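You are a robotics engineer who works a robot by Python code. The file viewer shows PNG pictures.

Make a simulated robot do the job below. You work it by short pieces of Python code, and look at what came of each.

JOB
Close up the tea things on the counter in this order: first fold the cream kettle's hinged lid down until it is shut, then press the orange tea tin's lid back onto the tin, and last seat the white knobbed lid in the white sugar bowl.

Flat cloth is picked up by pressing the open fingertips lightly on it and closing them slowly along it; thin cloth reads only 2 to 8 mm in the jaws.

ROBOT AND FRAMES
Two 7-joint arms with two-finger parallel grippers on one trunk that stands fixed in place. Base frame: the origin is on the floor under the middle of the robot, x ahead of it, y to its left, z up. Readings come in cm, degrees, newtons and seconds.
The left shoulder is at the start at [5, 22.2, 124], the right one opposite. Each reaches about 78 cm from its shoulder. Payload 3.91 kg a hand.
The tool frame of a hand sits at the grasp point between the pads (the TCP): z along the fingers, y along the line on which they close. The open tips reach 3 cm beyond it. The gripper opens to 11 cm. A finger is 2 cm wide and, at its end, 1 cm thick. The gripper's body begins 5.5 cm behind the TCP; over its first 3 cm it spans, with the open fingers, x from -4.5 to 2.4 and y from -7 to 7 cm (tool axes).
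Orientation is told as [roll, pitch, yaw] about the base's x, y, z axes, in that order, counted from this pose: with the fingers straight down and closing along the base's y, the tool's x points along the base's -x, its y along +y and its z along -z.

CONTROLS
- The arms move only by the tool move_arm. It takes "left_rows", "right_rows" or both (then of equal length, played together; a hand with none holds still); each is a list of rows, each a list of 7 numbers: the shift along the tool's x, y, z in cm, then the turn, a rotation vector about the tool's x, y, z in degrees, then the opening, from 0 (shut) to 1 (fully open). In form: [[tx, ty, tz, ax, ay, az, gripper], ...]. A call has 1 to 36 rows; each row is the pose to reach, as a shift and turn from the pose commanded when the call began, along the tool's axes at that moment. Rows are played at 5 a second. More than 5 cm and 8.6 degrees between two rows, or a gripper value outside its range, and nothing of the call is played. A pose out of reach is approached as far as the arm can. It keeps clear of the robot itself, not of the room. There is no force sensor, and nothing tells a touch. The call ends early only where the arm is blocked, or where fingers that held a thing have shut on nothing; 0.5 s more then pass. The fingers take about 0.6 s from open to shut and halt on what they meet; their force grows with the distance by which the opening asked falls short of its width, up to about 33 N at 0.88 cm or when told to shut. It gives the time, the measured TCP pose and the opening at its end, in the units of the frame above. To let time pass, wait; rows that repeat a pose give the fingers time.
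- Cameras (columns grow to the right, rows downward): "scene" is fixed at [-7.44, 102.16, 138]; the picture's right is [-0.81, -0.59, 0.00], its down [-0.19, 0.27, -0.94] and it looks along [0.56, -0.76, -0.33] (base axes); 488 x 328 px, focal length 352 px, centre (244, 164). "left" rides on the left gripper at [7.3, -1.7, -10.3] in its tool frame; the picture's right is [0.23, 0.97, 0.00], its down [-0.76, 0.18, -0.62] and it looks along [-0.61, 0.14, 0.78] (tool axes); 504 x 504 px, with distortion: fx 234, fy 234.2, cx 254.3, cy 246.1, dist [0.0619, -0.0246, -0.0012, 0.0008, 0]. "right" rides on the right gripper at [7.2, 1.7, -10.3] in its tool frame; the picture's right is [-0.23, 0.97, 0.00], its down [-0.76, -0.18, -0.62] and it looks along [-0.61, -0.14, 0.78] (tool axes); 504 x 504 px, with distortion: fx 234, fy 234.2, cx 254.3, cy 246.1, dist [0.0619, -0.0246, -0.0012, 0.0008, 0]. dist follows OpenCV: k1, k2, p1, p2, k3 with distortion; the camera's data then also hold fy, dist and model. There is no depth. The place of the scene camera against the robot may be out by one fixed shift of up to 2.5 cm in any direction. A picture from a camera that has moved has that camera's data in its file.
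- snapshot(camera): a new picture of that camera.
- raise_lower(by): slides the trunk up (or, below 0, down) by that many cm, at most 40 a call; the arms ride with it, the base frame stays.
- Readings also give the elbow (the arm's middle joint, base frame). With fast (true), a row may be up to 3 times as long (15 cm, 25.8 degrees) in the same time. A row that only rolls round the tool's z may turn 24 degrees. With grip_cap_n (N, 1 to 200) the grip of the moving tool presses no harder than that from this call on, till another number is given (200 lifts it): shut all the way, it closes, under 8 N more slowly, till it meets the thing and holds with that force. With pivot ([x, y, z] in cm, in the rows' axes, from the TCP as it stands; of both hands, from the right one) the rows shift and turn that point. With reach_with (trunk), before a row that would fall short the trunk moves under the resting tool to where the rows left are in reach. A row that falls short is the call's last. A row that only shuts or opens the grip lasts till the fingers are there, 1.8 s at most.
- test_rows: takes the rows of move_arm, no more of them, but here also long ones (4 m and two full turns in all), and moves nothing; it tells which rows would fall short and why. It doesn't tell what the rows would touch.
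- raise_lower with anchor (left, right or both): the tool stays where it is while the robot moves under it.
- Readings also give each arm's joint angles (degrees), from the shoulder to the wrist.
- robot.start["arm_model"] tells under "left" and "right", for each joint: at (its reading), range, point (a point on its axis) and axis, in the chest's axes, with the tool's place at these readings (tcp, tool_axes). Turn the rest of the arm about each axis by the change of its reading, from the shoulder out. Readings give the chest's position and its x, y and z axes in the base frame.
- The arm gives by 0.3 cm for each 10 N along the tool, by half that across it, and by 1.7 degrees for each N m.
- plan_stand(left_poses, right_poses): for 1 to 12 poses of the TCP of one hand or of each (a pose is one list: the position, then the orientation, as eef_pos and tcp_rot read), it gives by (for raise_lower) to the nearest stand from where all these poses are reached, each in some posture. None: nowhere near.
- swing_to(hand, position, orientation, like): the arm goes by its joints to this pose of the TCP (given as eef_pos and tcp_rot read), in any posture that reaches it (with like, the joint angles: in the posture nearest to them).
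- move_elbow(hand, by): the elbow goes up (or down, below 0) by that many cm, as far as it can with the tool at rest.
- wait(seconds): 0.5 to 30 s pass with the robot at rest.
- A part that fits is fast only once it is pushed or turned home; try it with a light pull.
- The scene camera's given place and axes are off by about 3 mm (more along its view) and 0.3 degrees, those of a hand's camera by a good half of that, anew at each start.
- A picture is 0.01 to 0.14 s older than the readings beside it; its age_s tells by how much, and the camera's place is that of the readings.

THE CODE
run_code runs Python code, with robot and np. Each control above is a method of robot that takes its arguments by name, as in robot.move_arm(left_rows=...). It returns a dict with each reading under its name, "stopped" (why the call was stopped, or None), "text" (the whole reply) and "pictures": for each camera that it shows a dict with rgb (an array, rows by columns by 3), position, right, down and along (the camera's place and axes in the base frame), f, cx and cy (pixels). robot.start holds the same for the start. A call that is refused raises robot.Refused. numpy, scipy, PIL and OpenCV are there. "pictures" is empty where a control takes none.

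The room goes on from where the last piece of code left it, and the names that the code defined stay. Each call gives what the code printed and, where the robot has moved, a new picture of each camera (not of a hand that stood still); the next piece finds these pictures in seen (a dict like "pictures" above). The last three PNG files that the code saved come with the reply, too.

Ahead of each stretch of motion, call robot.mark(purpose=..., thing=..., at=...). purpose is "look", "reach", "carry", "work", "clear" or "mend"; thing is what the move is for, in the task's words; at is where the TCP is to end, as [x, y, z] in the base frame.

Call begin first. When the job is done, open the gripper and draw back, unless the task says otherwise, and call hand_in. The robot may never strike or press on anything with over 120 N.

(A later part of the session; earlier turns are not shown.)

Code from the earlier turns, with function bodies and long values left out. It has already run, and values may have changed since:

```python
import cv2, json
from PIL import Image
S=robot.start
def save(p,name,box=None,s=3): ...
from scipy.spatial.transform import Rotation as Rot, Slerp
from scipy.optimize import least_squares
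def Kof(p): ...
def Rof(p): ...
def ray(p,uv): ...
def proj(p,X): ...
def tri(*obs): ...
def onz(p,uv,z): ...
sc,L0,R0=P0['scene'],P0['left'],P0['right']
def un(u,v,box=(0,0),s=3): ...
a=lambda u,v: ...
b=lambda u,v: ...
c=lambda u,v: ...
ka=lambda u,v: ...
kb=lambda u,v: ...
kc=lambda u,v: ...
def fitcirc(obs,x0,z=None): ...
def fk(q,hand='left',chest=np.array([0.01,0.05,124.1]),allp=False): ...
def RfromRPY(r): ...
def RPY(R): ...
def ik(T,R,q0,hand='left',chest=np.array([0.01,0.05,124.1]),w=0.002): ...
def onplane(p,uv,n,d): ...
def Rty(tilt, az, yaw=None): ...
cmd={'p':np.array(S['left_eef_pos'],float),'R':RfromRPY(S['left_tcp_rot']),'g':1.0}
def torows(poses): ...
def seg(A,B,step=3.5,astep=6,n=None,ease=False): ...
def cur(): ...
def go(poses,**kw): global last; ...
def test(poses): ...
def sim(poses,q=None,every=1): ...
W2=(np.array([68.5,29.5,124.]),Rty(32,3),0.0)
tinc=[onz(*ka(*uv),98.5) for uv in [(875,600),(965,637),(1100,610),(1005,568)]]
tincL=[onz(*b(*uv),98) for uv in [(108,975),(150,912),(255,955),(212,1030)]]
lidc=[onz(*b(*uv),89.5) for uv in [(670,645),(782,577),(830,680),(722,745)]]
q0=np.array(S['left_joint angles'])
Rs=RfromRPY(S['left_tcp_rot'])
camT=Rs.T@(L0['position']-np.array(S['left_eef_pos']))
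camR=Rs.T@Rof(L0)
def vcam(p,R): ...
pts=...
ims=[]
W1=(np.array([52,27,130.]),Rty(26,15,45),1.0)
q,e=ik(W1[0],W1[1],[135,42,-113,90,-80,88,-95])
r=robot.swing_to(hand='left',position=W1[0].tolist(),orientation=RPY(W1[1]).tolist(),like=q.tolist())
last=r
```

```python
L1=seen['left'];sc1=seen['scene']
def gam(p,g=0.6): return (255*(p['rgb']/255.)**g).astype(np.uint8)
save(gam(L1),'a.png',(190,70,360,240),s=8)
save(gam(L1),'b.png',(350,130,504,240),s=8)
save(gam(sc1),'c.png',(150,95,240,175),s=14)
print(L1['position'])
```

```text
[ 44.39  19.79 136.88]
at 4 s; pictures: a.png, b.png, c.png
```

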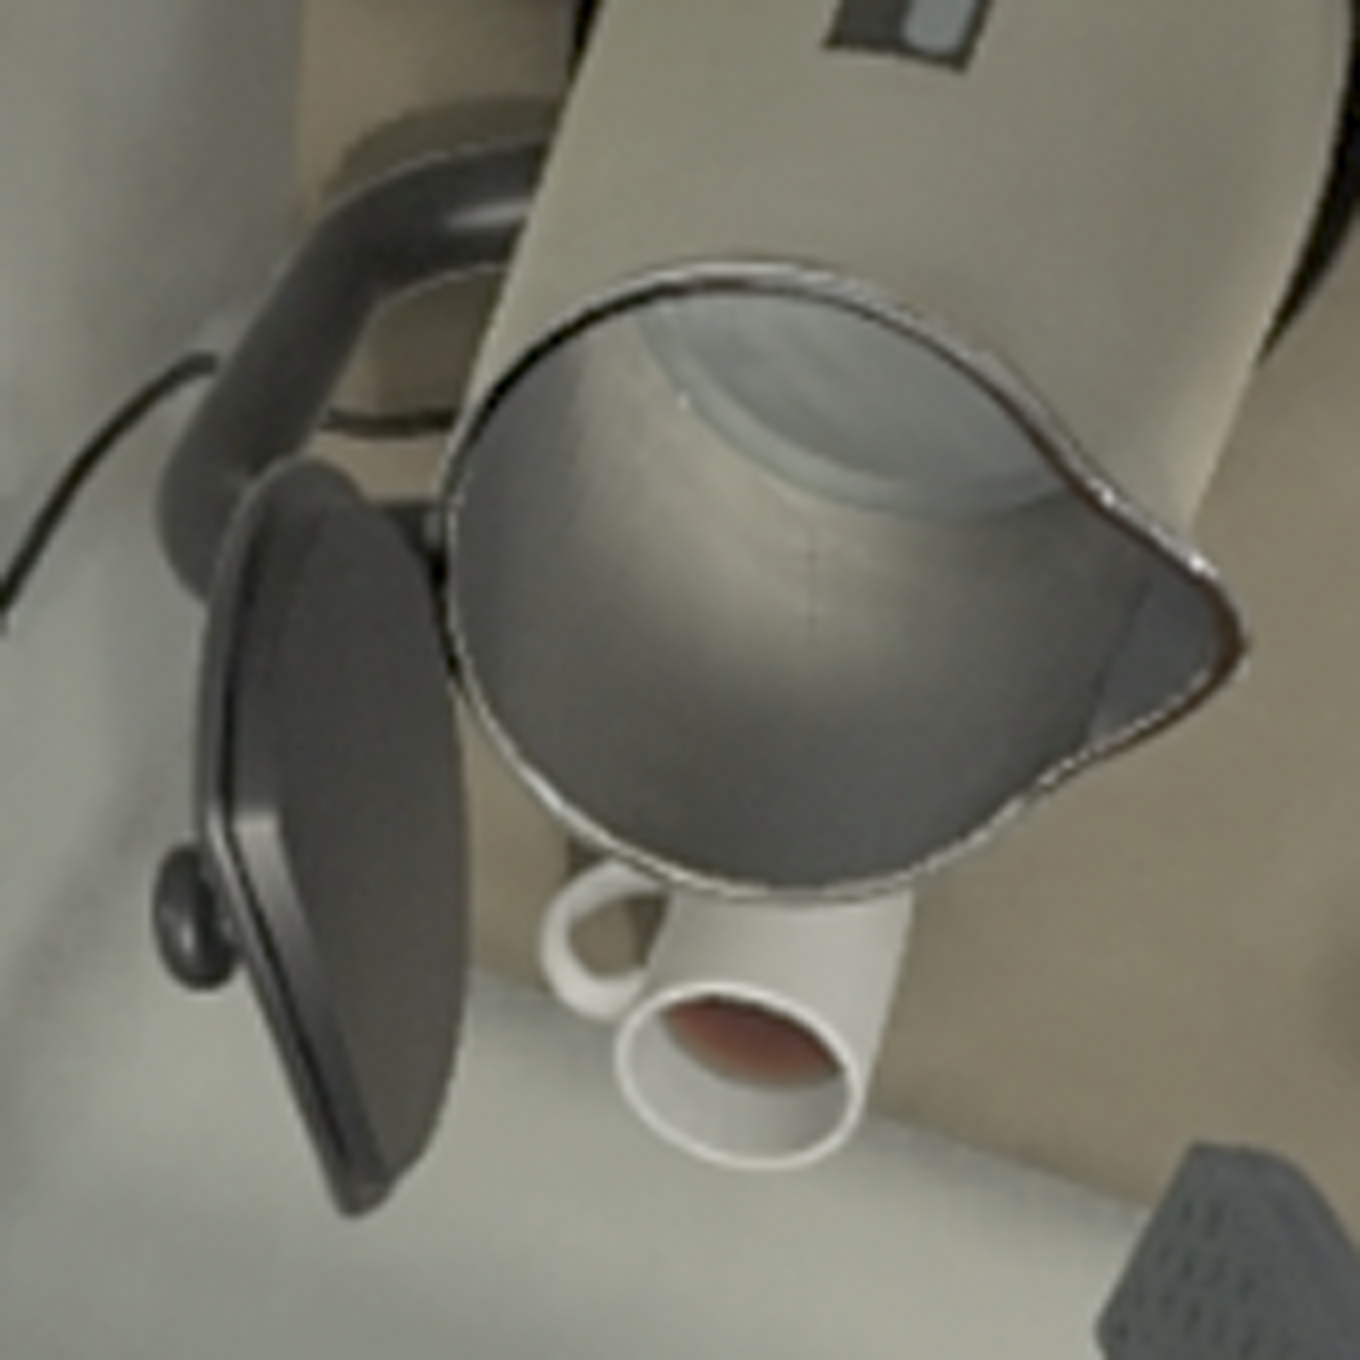

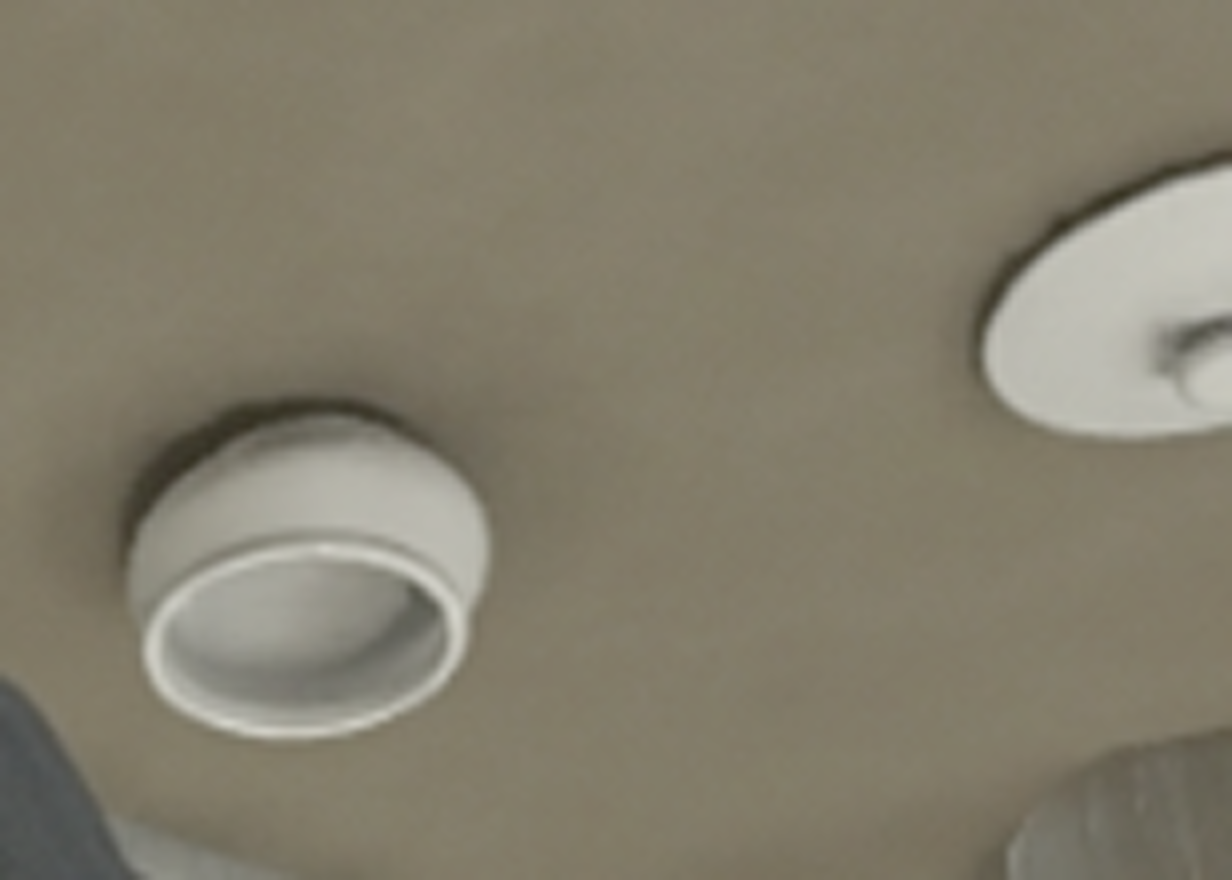

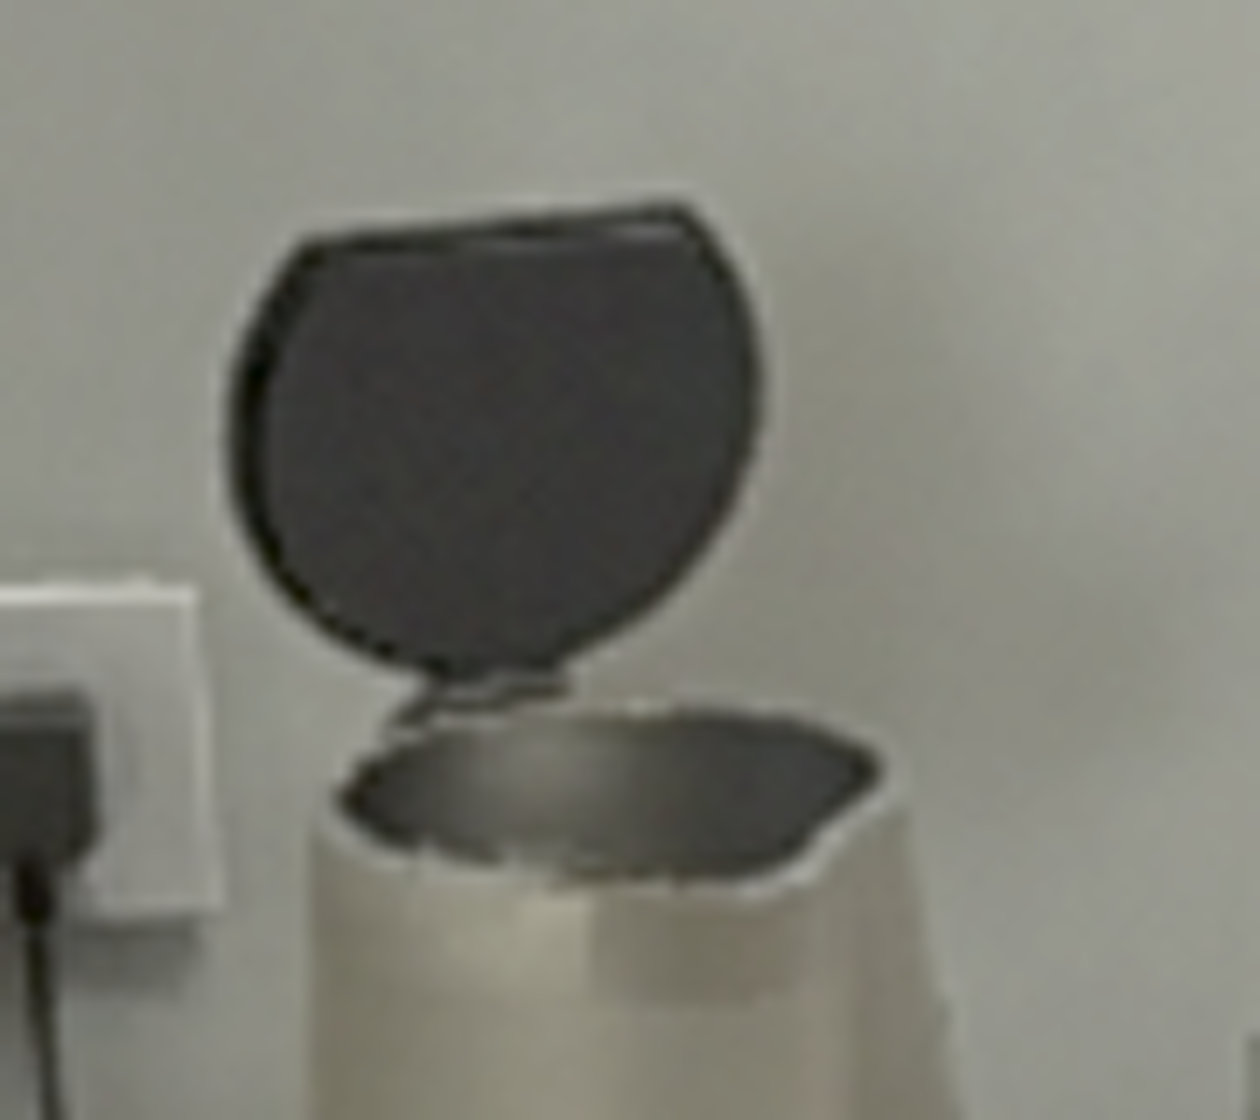

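```python
la=lambda u,v:(L1,un(u,v,(190,70),8)); lb=lambda u,v:(L1,un(u,v,(350,130),8)); sa=lambda u,v:(sc,un(u,v,(150,95),14))
def cres(obs,x,y,r,z):
    t=np.linspace(0,2*np.pi,720,endpoint=False);C=np.stack([x+r*np.cos(t),y+r*np.sin(t),np.full_like(t,z)],1);out=[];cache={}
    for p,uv in obs:
        if id(p) not in cache: cache[id(p)]=proj(p,C)
        q=cache[id(p)];i=np.linalg.norm(q-np.array(uv),axis=1).argmin()
        tg=q[(i+1)%720]-q[i-1];tg=tg/(np.linalg.norm(tg)+1e-12);e=np.array(uv)-q[i];out.append(tg[0]*e[1]-tg[1]*e[0])
    return out
rim=[la(448,520),la(490,395),la(600,305),la(740,272),la(880,295),la(470,690),la(555,800),la(680,878),la(800,896),la(920,872),kc(480,640),kc(560,585),kc(835,705),kc(715,792),sa(328,800),sa(520,712),sa(650,705),sa(800,715),sa(892,770),sa(420,855)]
bowl=[lb(148,650),lb(190,585),lb(320,548),lb(420,570),lb(460,625),lb(410,700),lb(290,733),lb(190,705),kb(141,470),kb(185,416),kb(280,388),kb(340,405),kb(353,430),kb(305,482),kb(220,503),kb(163,496)]
pp=[[la(1238,640),kc(880,462),sa(775,895)],[la(222,822),sa(680,208)],[la(350,1208),sa(308,243)],[a(551,900),b(983,822),lb(1222,375)],[a(785,808),b(751,662)],[a(780,843),b(1048,625)],[la(738,1075),kb(172,116)],[a(760,510),b(180,972),c(320,785)]]
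def res(x):
    s2=dict(sc);s2['position']=sc['position']+x[:3]
    M=Rot.from_rotvec(np.radians(x[3:6])).as_matrix()
    for k in('right','down','along'): s2[k]=M@sc[k]
    f=lambda O:[(s2 if p is sc else p,uv) for p,uv in O]
    r=cres(f(rim),*x[6:10])+cres(f(bowl),*x[10:14])
    for i,O in enumerate(pp):
        for p,uv in f(O): r+=list(proj(p,x[14+3*i:17+3*i])[0]-uv)
    res.s2=s2
    return np.r_[r,x[:3]/1.5*.6,x[3:6]/.3*.6]
x0=np.r_[np.zeros(6),59.6,33.6,6,108.7,54.5,63.6,3.8,93.4,np.concatenate([tri(*O)[0] for O in pp])]
s=least_squares(res,x0);res(s.x);scC=res.s2
print(s.x[:6],'rim',s.x[6:10],'bowl',s.x[10:14]);print(s.x[14:].reshape(-1,3));print(s.fun.round(1))
```

```text
[-0.04  1.08 -0.38  0.29  0.15 -0.15] rim [ 60.26  34.17   5.82 107.85] bowl [53.66 65.1   3.75 93.07]
[[ 53.    37.52 108.07]
 [ 62.88  28.58 118.42]
 [ 66.37  35.78 118.51]
 [ 35.11  64.77  89.71]
 [ 28.99  46.08  88.29]
 [ 21.92  57.64  95.58]
 [ 74.75  53.49  96.08]
 [ 52.87  14.71  97.69]]
[-0.4  0.3 -0.2 -0.3  0.1  0.3  0.   0.4  0.1 -0.1  1.   0.1  0.1 -0.3 -0.5  0.1 -0.   0.2 -0.5 -0.5  0.5  0.2 -0.   0.2  0.2  0.2  0.4 -0.1 -0.2
 -0.6  0.  -0.3 -0.2 -0.2 -0.4  0.   0.7  1.  -1.2 -0.4 -0.4 -0.8 -0.1  0.1  0.3  0.3 -0.   0.   0.   0.  -0.3 -0.3  0.6 -0.1 -0.1 -0.6  0.1  0.1
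  0.   0.1  0.2  0.1  0.   0.2 -0.1  0.2  0.2  0.2  0.2  0.4 -0.5 -1.1  0.8  0.9 -0.   0.4 -0.2  0.6  0.3 -0.3]
at 4 s; pictures: none, as the robot has not moved
```

```python
KC=np.array([60.26,34.17,107.9]);kaz=154.6
kd=np.array([np.cos(np.radians(kaz)),np.sin(np.radians(kaz)),0]);kn=np.array([kd[1],-kd[0],0])
def kloc(X): return np.array([(X-KC)@kd,(X-KC)@kn,X[2]])
for n,o in [('knob',la(197,918)),('knobback',la(152,915)),('hinge?',la(410,570)),('handle top',la(165,520)),('topmid',la(285,1030))]:
    print(n,kloc(onplane(*o,kn,kn@KC)))
for n,uv in [('hinge',(495,685)),('topmid',(495,222))]:
    print(n,kloc(onplane(scC,sa(*uv)[1],kn,kn@KC)))
# finger tips in tool frame from the hand camera
tc=vcam(np.zeros(3),np.eye(3))
for n,o in [('R tip inner far',b(790,945)),('R tip inner near',b(835,852)),('L tip inner near',b(122,697)),('L tip inner far',b(122,820))]:
    print(n,onplane(tc,o[1],[0,1,0],5.5 if n[0]=='R' else -5.5))
for n,o in [('R outer tip',b(880,858)),('R o2',b(945,955)),('R o3',b(990,975)),('R o4',b(1070,1080)),('R o5',b(1165,1225))]:
    print(n,onplane(tc,o[1],[1,0,0],1.0))
save(gam(sc1),'a.png',(205,0,300,100),s=10)
```

```text
knob [ -7.44   0.   116.17]
knobback [ -8.26   0.   116.21]
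hinge? [ -7.07   0.   106.48]
handle top [-12.89   0.   105.16]
topmid [ -4.94   0.   118.4 ]
hinge [ -6.95   0.   108.21]
topmid [ -5.25   0.   118.49]
R tip inner far [-1.07  5.5   2.62]
R tip inner near [0.73 5.5  2.75]
L tip inner near [ 1.01 -5.5   2.27]
L tip inner far [-0.85 -5.5   2.12]
R outer tip [1.   5.98 2.29]
R o2 [ 1.    6.06 -0.22]
R o3 [ 1.    6.59 -0.51]
R o4 [ 1.    6.72 -2.48]
R o5 [ 1.    6.64 -4.55]
at 4 s; pictures: a.png
```

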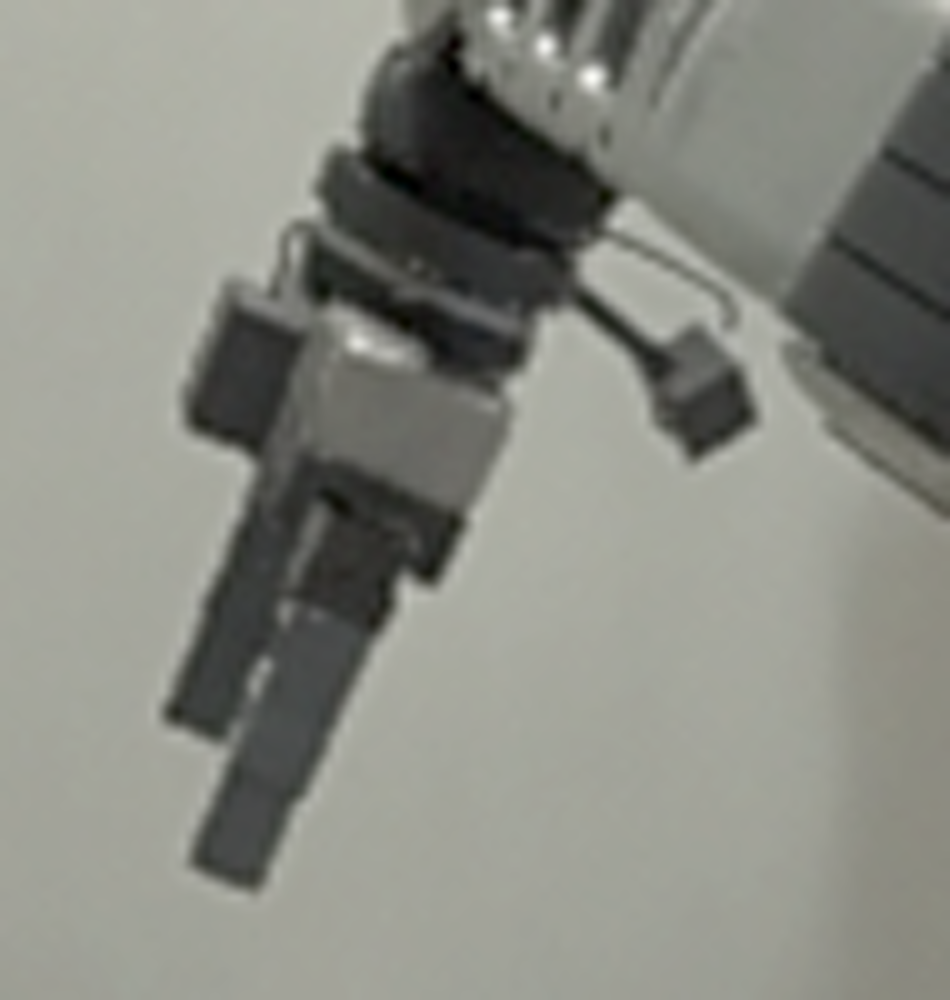

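```python
TIP=2.7
Hs,Hz=-6.8,108.2
def kpose(th,extra=0.,lat=-2.9,rad=8.3,surf=0.6):
    f=np.clip(th/80,0,1)
    R=Rty(4+26*f,12,64.6)
    t=np.radians(th);up=np.array([0,0,1.])
    e=kd*np.cos(t)+up*np.sin(t);n=-kd*np.sin(t)+up*np.cos(t)
    H=KC+Hs*kd+lat*kn;H[2]=Hz
    off=0.8*abs(R[:,1]@n)+1.0*abs(R[:,0]@n)
    T=H+rad*e+(surf+off+extra)*n
    return (T-TIP*R[:,2],R,0.0)
def bez(A,ctrl,B,n,gfrac=1.0,rfrac=1.0,ease=True):
    P=[np.array(A[0],float)]+[np.array(c_,float) for c_ in ctrl]+[np.array(B[0],float)]
    def ev(t):
        Q=P
        while len(Q)>1: Q=[Q[i]*(1-t)+Q[i+1]*t for i in range(len(Q)-1)]
        return Q[0]
    ts=np.linspace(0,1,400);X=np.array([ev(t) for t in ts]);L=np.r_[0,np.cumsum(np.linalg.norm(np.diff(X,axis=0),axis=1))]
    rv=Rot.from_matrix(A[1].T@B[1]).as_rotvec();out=[]
    for i in range(1,n+1):
        u=i/n
        if ease: u=.3*u+.7*(3*u*u-2*u**3)
        out.append((ev(np.interp(u*L[-1],L,ts)),A[1]@Rot.from_rotvec(rv*min(1,u/rfrac)).as_matrix(),A[2]+(B[2]-A[2])*min(1,u/gfrac)))
    return out
K0=kpose(80,extra=2.0)
p1=bez(cur(),[K0[0]-7*K0[1][:,2]+[1.5,0,0]],K0,9,gfrac=.7)
for p,R,g in p1: print(kloc(p+TIP*R[:,2]),g)
p2=[kpose(t) for t in np.linspace(80,0,11)]
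sim(p1+p2,every=3);test(p1+p2)
```

```text
[  2.61  -8.86 127.19] 0.9180873995688811
[  1.15  -8.19 126.5 ] 0.7785616304134823
[ -0.71  -7.32 125.53] 0.5978835978835979
[ -2.74  -6.34 124.28] 0.3925142073290221
[ -4.72  -5.34 122.79] 0.1789143640995493
[ -6.43  -4.42 121.12] 0.0
[ -7.69  -3.67 119.4 ] 0.0
[ -8.4   -3.16 117.9 ] 0.0
[ -8.69  -2.9  116.96] 0.0
[ 52.95  26.99 129.61] [ 133.   43. -110.   85.  -82.   88.  -96.] err 0.00 elb [ 22.  41. 139.]
[ 58.79  26.98 126.68] [ 125.   38. -111.   74.  -84.   80.  -93.] err 0.00 elb [ 26.  39. 138.]
[ 64.33  27.28 121.75] [ 117.   32. -112.   62.  -86.   72.  -90.] err 0.00 elb [ 29.  36. 135.]
[ 63.77  28.39 118.95] [ 115.   36. -113.   68.  -88.   68.  -84.] err 0.00 elb [ 28.  38. 134.]
[ 61.07  29.89 118.4 ] [ 116.   38. -113.   68.  -83.   75.  -88.] err 0.00 elb [ 27.  39. 134.]
[ 58.75  31.22 116.29] [ 115.   40. -113.   68.  -79.   80.  -91.] err 0.00 elb [ 27.  40. 133.]
[ 57.54  32.04 112.88] [ 111.   40. -113.   64.  -75.   83.  -95.] err 0.00 elb [ 28.  40. 132.]
[ 57.48  32.15 111.58] [ 109.   39. -113.   61.  -74.   84.  -96.] err 0.00 elb [ 28.  39. 131.]
every row is in reach
at 4 s; pictures: scene
```

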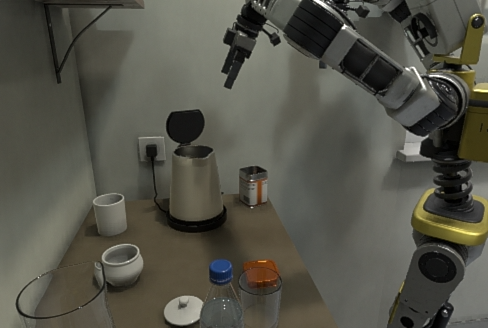

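```python
p1=bez(cur(),[K0[0]-7*K0[1][:,2]+[2.0,0,0]],K0,9,gfrac=.55)
robot.mark(purpose='reach',thing="cream kettle's hinged lid",at=K0[0].tolist())
r=go(p1)
L2=r['pictures']['left'];print(r['pictures'].keys())
save(gam(L2),'a.png',(120,0,504,300),s=3)
save(gam(r['pictures']['scene']),'b.png',(140,60,260,180),s=8)
```

```text
stopped None t 6.8 pos [65.62, 27.51, 119.17] cmd [ 65.55  27.54 119.3 ] rot [-24.5, -17.8, 68.2] cmd [-24.64 -17.68  68.49] w 0.0 q [112.9, 31.6, -110.6, 60.0, -88.2, 69.3, -87.1] elbow [29.51, 36.2, 133.42] chest [0.03, -0.04, 123.98]
Traceback (most recent call last):
  File "code14", line 5, in <module>
    L2=r['pictures']['left'];print(r['pictures'].keys())
       ~~~~~~~~~~~~~^^^^^^^^
KeyError: 'left'
at 7 s; pictures: scene, left
```

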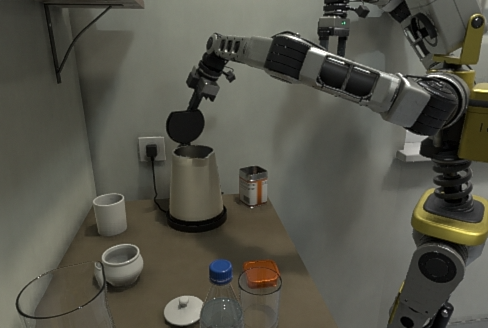

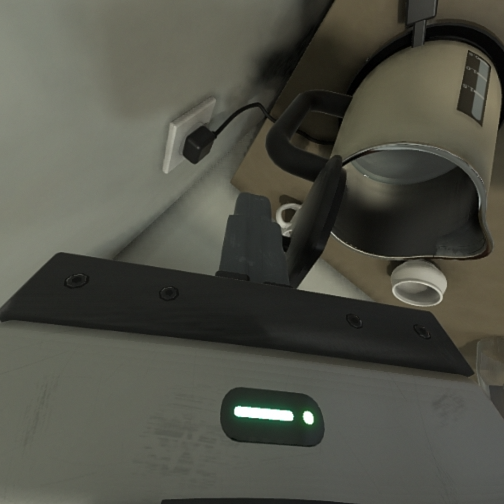

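```python
L2=seen['left'];sc2=seen['scene']
def over(p,curves,name,box,s,cam=None,g=.6):
    x0,y0,x1,y1=box;im=cv2.resize(gam(p,g)[y0:y1,x0:x1],None,fx=s,fy=s,interpolation=cv2.INTER_CUBIC)
    cols=[(255,0,0),(0,255,0),(0,120,255),(255,255,0),(255,0,255)]
    for i,C in enumerate(curves):
        q=(proj(p if cam is None else cam,C)-[x0,y0]+.5)*s-.5
        for u in q:
            if np.all(np.abs(u)<1e4): cv2.circle(im,(int(round(u[0])),int(round(u[1]))),2,cols[i%5],-1)
    Image.fromarray(im).save(name)
def circ(x,y,r,z,n=60):
    t=np.linspace(0,2*np.pi,n,endpoint=False);return np.stack([x+r*np.cos(t),y+r*np.sin(t),np.full_like(t,z)],1)
def lidcurve(th,nn=0):
    t=np.radians(th);e=kd*np.cos(t)+np.array([0,0,1])*np.sin(t);n=-kd*np.sin(t)+np.array([0,0,1])*np.cos(t);H=KC+Hs*kd;H[2]=Hz
    a_=np.linspace(0,2*np.pi,60);return np.array([H+min(10.4,6.8+5.7*np.cos(x))*e+5.7*np.sin(x)*kn+nn*n for x in a_])
def tipsq(r,w=0.):
    R=RfromRPY(r['left_tcp_rot']);p=np.array(r['left_eef_pos'])
    return np.array([p+R@[x,y,z] for x in(-1,1) for y in(-w/2-1,-w/2,w/2,w/2+1) for z in (0,TIP)])
over(L2,[circ(60.26,34.17,5.82,107.85),lidcurve(80),tipsq(last),circ(53.66,65.1,3.75,93.07)],'a.png',(200,100,504,320),5)
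```

```text
at 7 s; pictures: a.png
```

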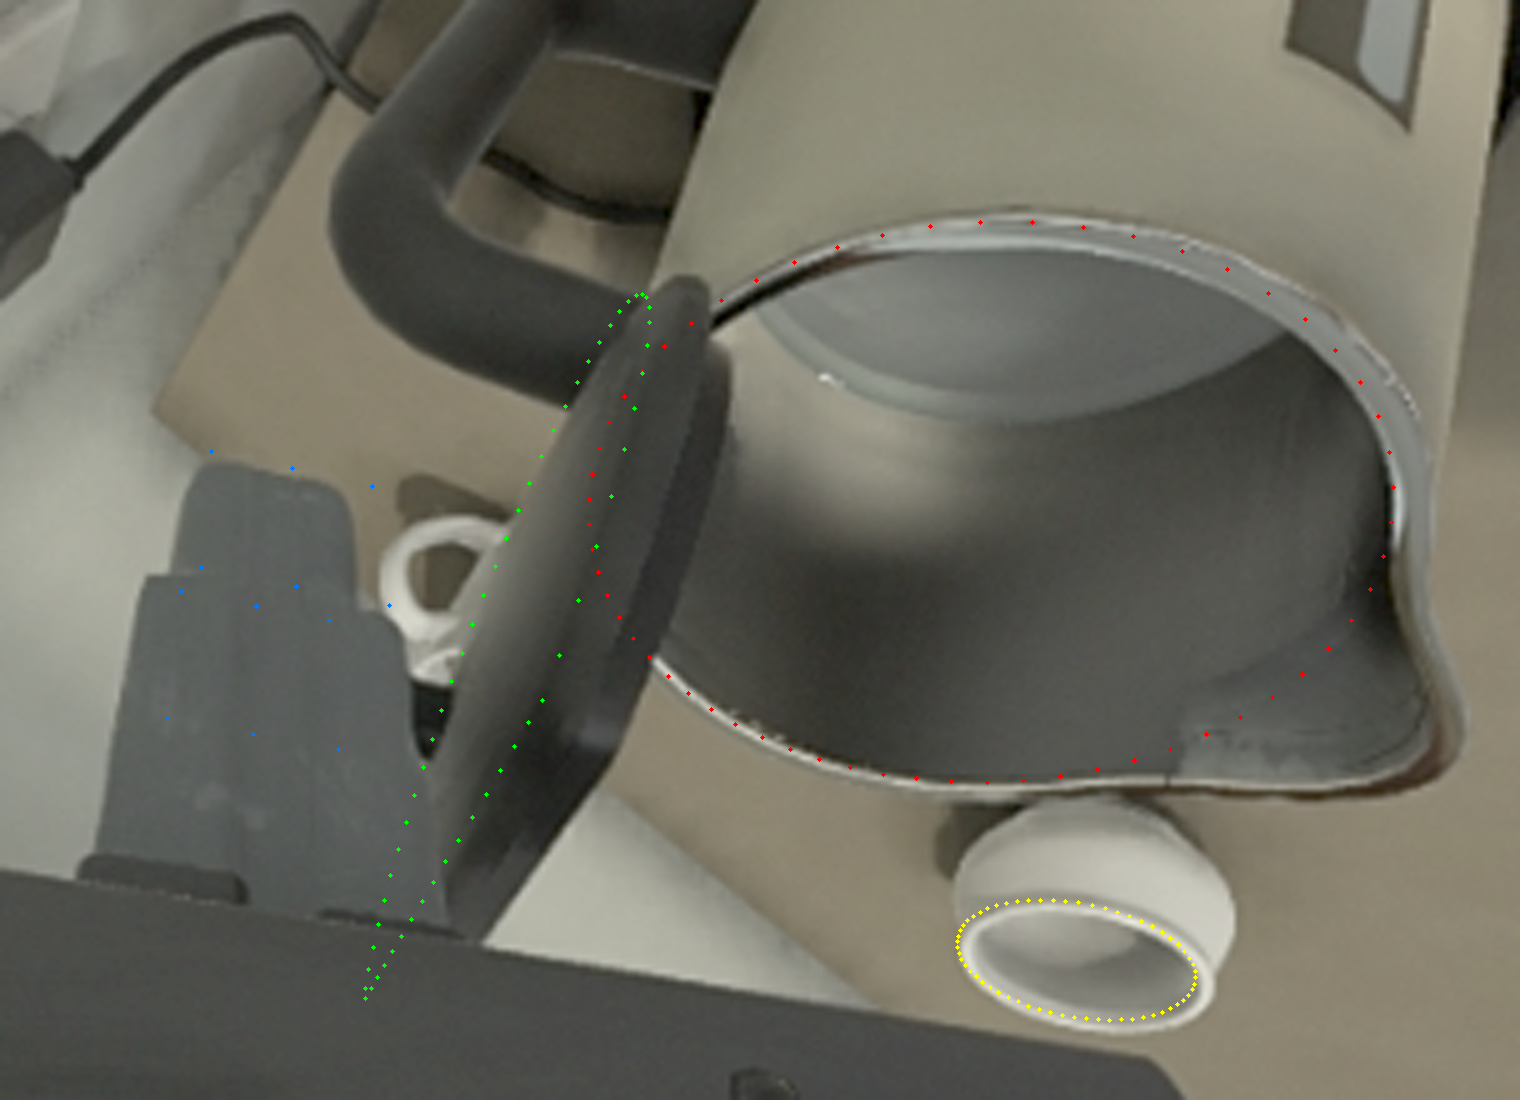

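```python
Hs=-6.4
p2=[kpose(80,extra=0.9)]+[kpose(t) for t in (76,69,61,53,45,37,29,22,16,11,7,5)]
robot.mark(purpose='work',thing="cream kettle's hinged lid",at=kpose(0)[0].tolist())
r=go(p2)
def snap(c): return robot.snapshot(camera=c)['pictures'][c]
L3=snap('left');sc3=snap('scene')
over(L3,[circ(60.26,34.17,5.82,107.85),tipsq(last)],'a.png',(120,80,440,320),4)
save(gam(sc3),'b.png',(150,100,240,180),s=12)
save(gam(snap('right')),'c.png',(410,160,504,280),s=9)
```

```text
stopped None t 9.6 pos [57.16, 32.15, 112.35] cmd [ 57.13  32.27 112.4 ] rot [-4.6, -3.2, 64.7] cmd [-4.47 -3.41 64.73] w 0.0 q [109.8, 40.5, -112.1, 63.9, -75.6, 84.0, -94.9] elbow [27.95, 40.03, 131.24] chest [0.03, -0.05, 123.99]
at 10 s; pictures: scene, left, a.png, b.png, c.png
```

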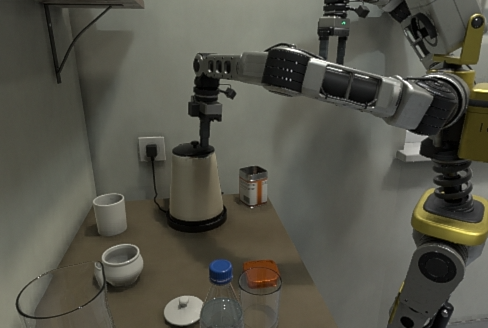

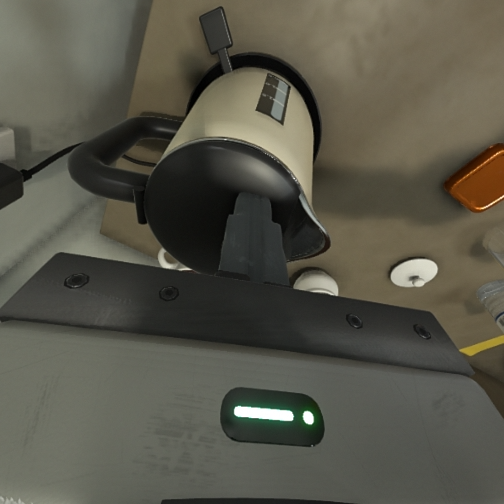

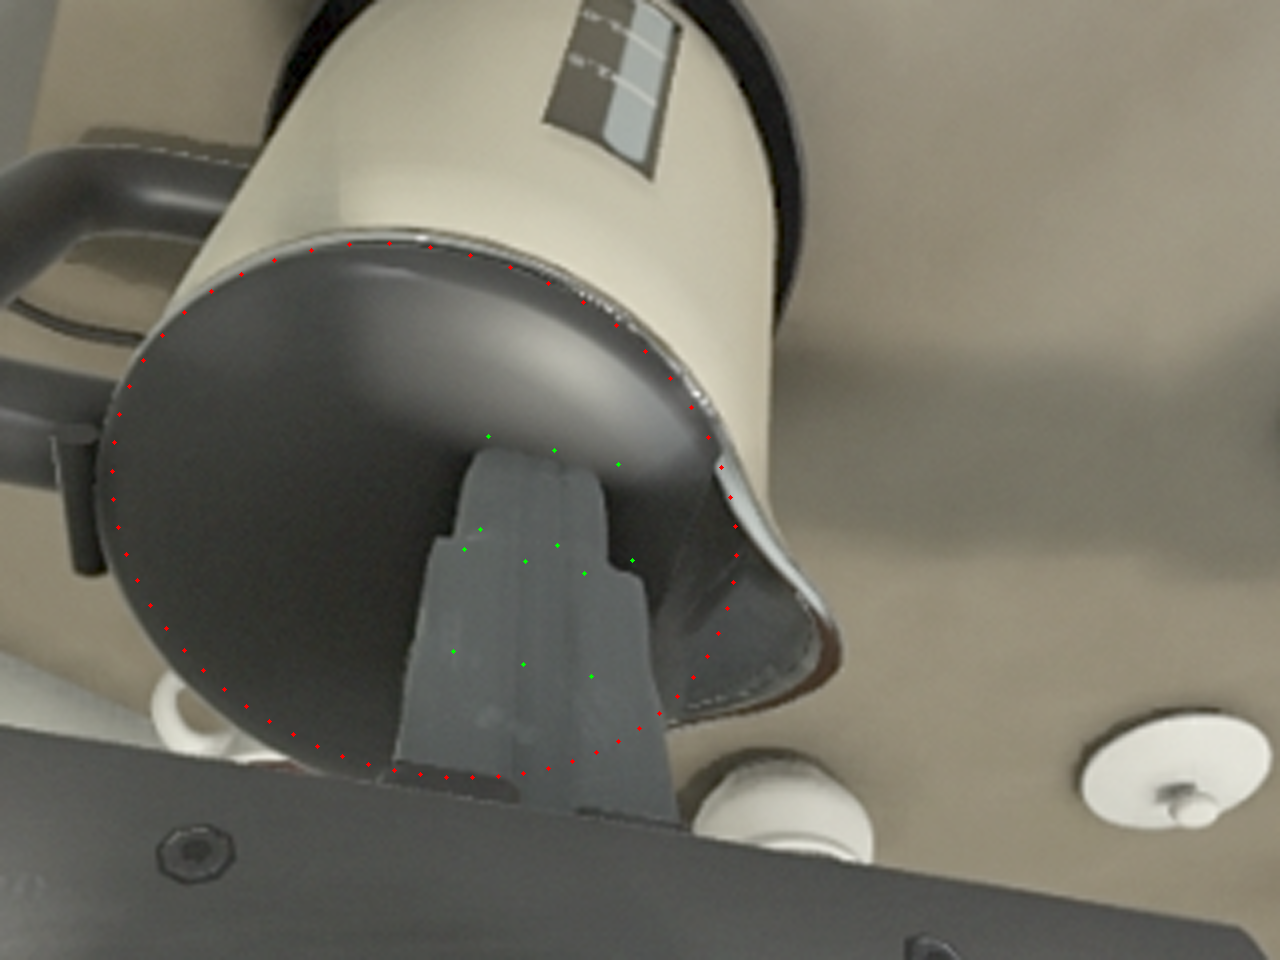

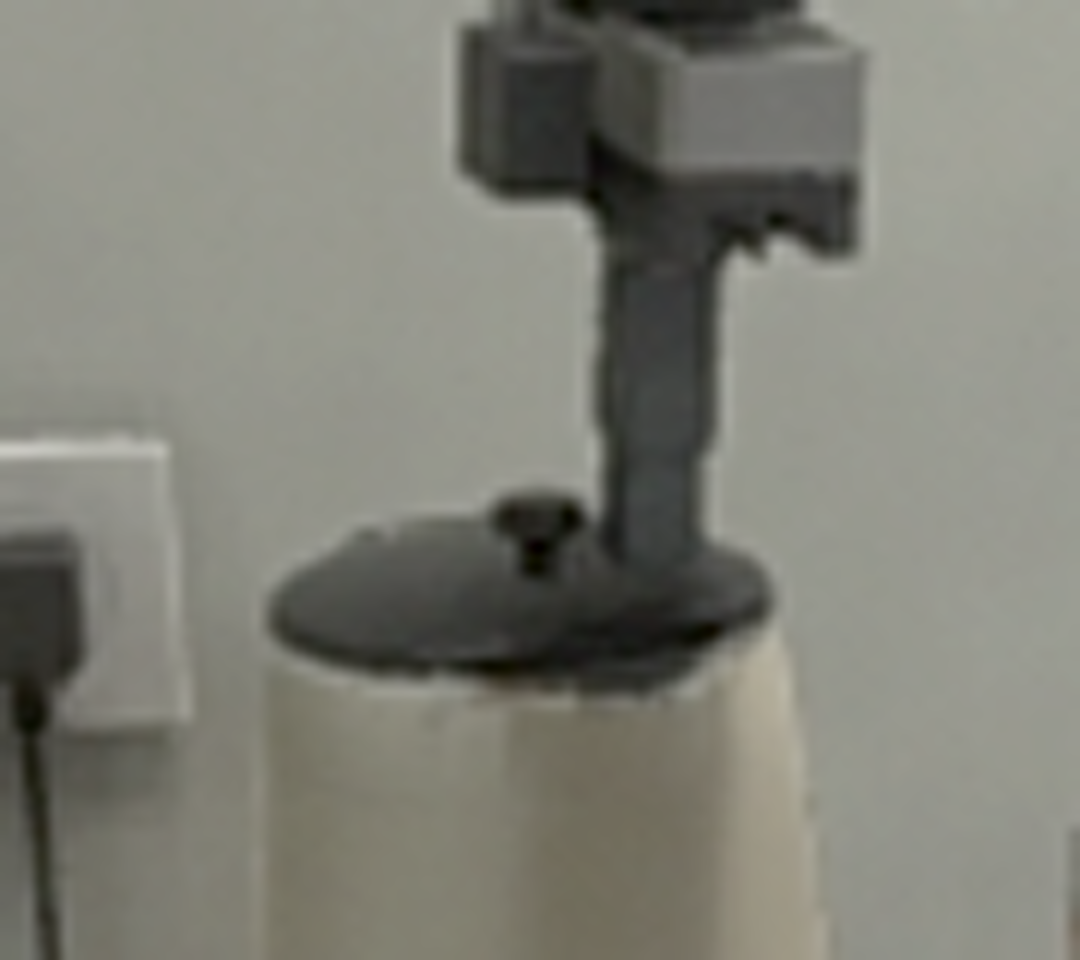

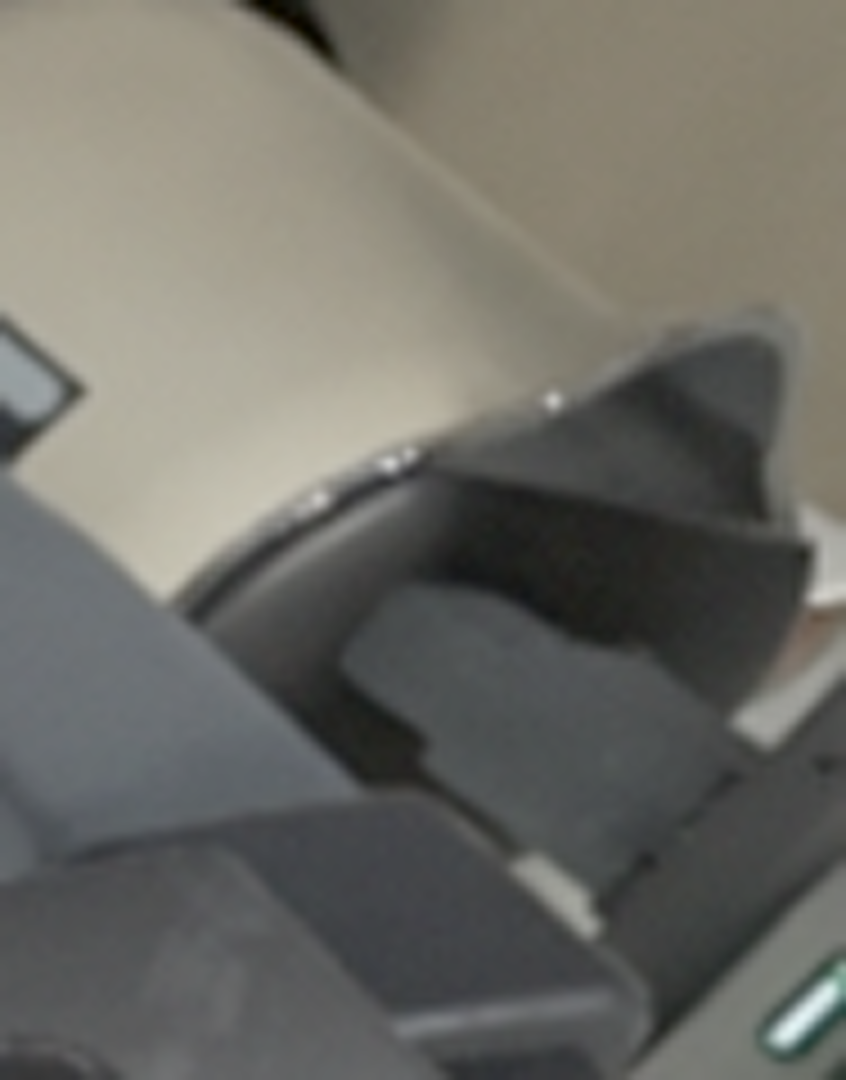

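```python
p,R,g=cur()
r=go([(p+[0,0,-.3],R,0),(p+[0,0,-.55],R,0),(p+[0,0,-.7],R,0)])
L4=snap('left');sc4=snap('scene')
over(L4,[circ(60.26,34.17,5.82,107.85),tipsq(last)],'a.png',(120,80,440,320),4)
save(gam(sc4),'b.png',(150,100,240,180),s=12)
```

```text
stopped None t 10.5 pos [57.12, 32.23, 112.13] cmd [ 57.13  32.27 111.7 ] rot [-4.6, -3.5, 64.7] cmd [-4.47 -3.41 64.73] w 0.0 q [109.5, 40.6, -112.1, 64.3, -75.9, 83.4, -94.6] elbow [27.62, 40.44, 130.99] chest [-0.04, 0.0, 123.99]
at 10 s; pictures: scene, a.png, b.png
```

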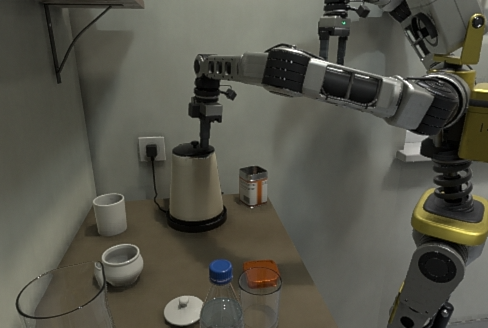

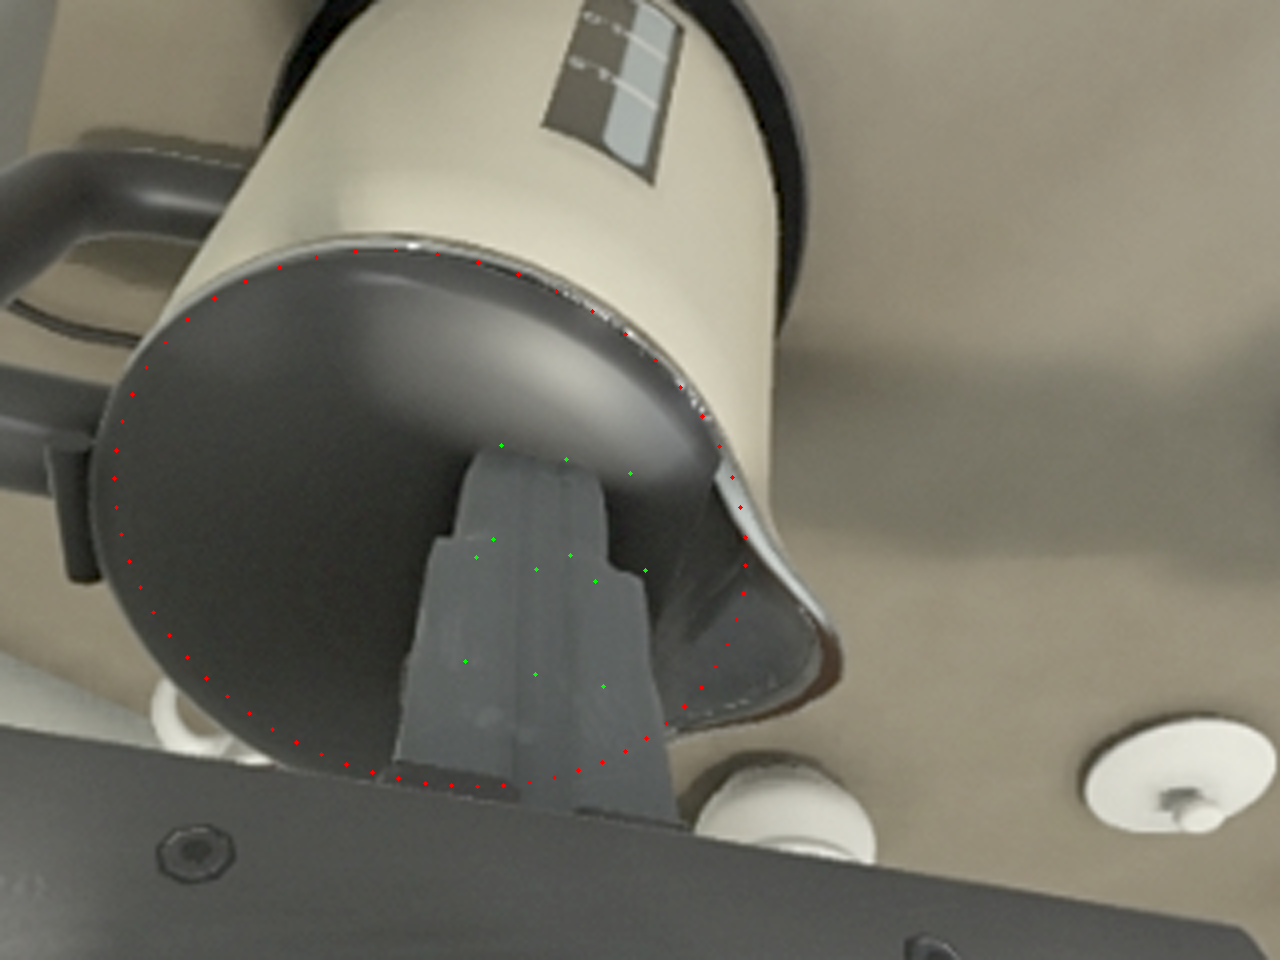

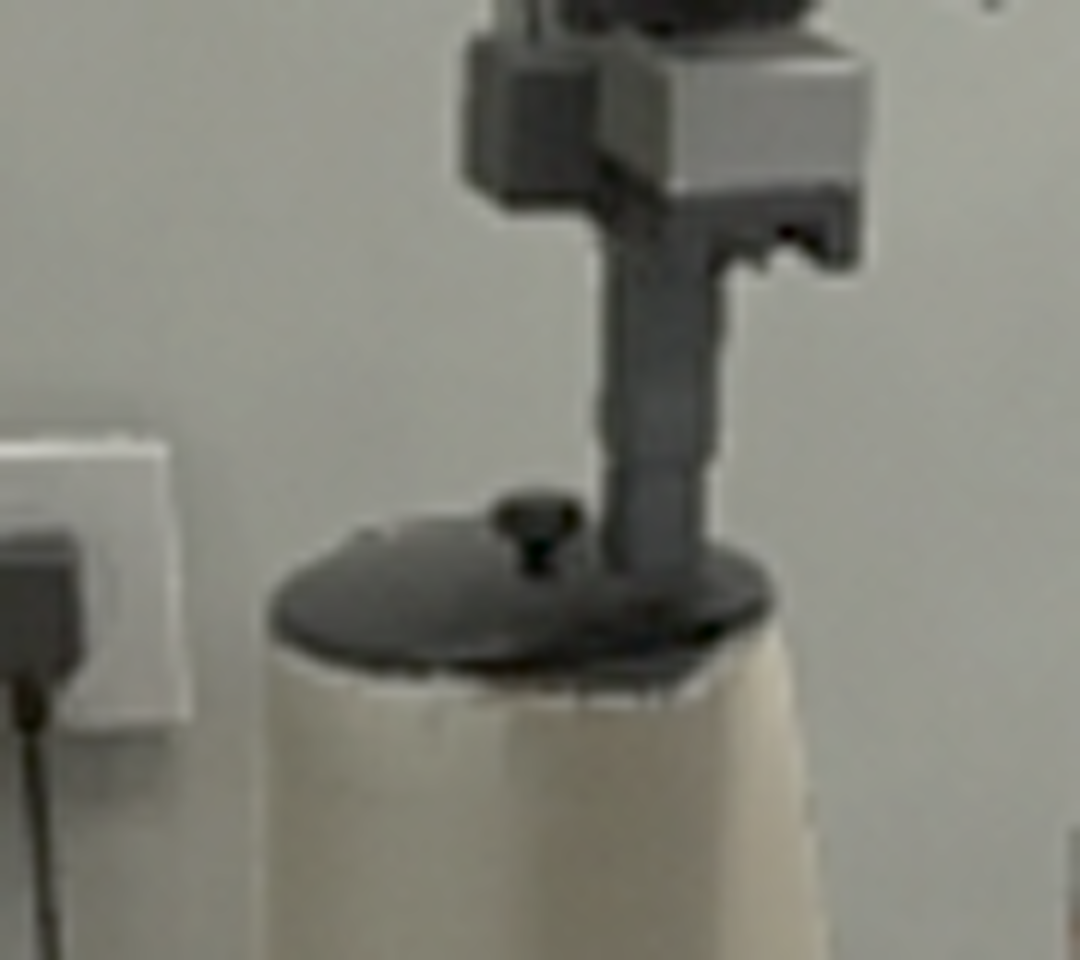

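```python
O1=(np.array([29.0,46.1,96.5]),Rty(0,0,46.5),0.85)
p,R,g=cur()
up=[(p+[0,0,1.2],R,0.),(p+[-.5,0.1,3.2],R,0.)]
p1=bez(up[-1],[p+[-4,1.5,8],[31,45,116]],O1,13,gfrac=.8,ease=False)
# slow the last part
p1=p1[:-1]+seg(p1[-2],O1,n=2)
for x in p1: print(x[0],round(x[2],2))
sim(up+p1,every=4);test(up+p1)
robot.mark(purpose='reach',thing="orange tea tin's lid",at=O1[0].tolist())
r=go(up+p1)
```

```text
[ 54.12  33.5  116.41] 0.08
[ 51.27  34.88 116.79] 0.16
[ 48.41  36.28 116.6 ] 0.25
[ 45.59  37.68 116.01] 0.33
[ 42.86  39.04 115.07] 0.41
[ 40.24  40.36 113.8 ] 0.49
[ 37.77  41.6  112.21] 0.57
[ 35.5   42.76 110.29] 0.65
[ 33.48  43.78 108.03] 0.74
[ 31.78  44.65 105.48] 0.82
[ 30.45  45.34 102.66] 0.85
[29.52 45.82 99.64] 0.85
[29.26 45.96 98.07] 0.85
[29.  46.1 96.5] 0.85
[ 57.13  32.27 112.9 ] [ 110.   40. -112.   64.  -76.   84.  -95.] err 0.00 elb [ 28.  40. 132.]
[ 48.41  36.28 116.6 ] [ 121.   58. -112.   86.  -77.   92.  -94.] err 0.00 elb [ 20.  47. 132.]
[ 37.77  41.6  112.21] [ 124.   82. -114.  107.  -84.   96. -101.] err 0.00 elb [ 10.  52. 127.]
[ 30.45  45.34 102.66] [ 119.  101. -120.  117.  -96.   90. -114.] err 0.00 elb [  2.  52. 121.]
[29.  46.1 96.5] [ 114.  102. -128.  115. -100.   80. -118.] err 0.00 elb [  1.  52. 121.]
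every row is in reach
stopped None t 14.1 pos [28.98, 46.07, 96.42] cmd [29.  46.1 96.5] rot [-0.2, -0.2, 46.6] cmd [ 0.   0.  46.5] w 9.33 q [108.5, 101.4, -122.9, 114.9, -99.8, 78.0, -117.8] elbow [1.26, 51.64, 121.8] chest [-0.01, 0.04, 124.11]
at 14 s; pictures: scene, left
```

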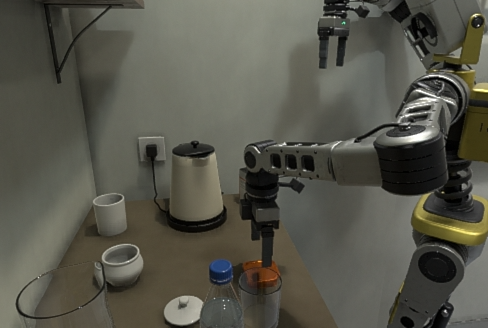

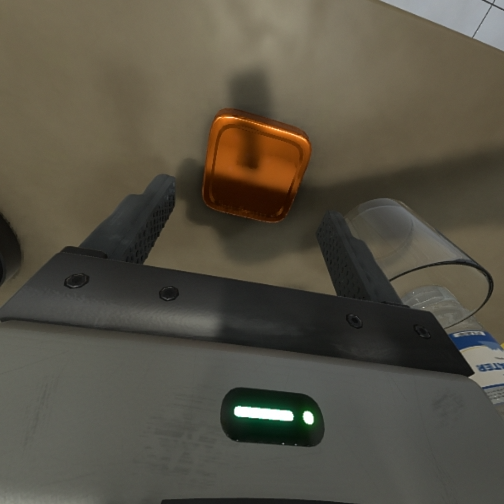

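```python
L5=seen['left'];sc5=seen['scene'];r5=last
R5=snap('right');L5b=snap('left');print(L5['position'],L5b['position'],R5['position'],R0['position'])
save(gam(L5),'a.png',(180,90,330,240),s=8)
save(gam(L4),'b.png',(424,130,504,225),s=10)
save(gam(sc5),'c.png',(160,130,230,170),s=14)
```

```text
[ 25.25  39.75 106.75] [ 25.25  39.75 106.75] [ 26.76   4.13 143.27] [ 26.7    4.2  143.31]
at 14 s; pictures: a.png, b.png, c.png
```

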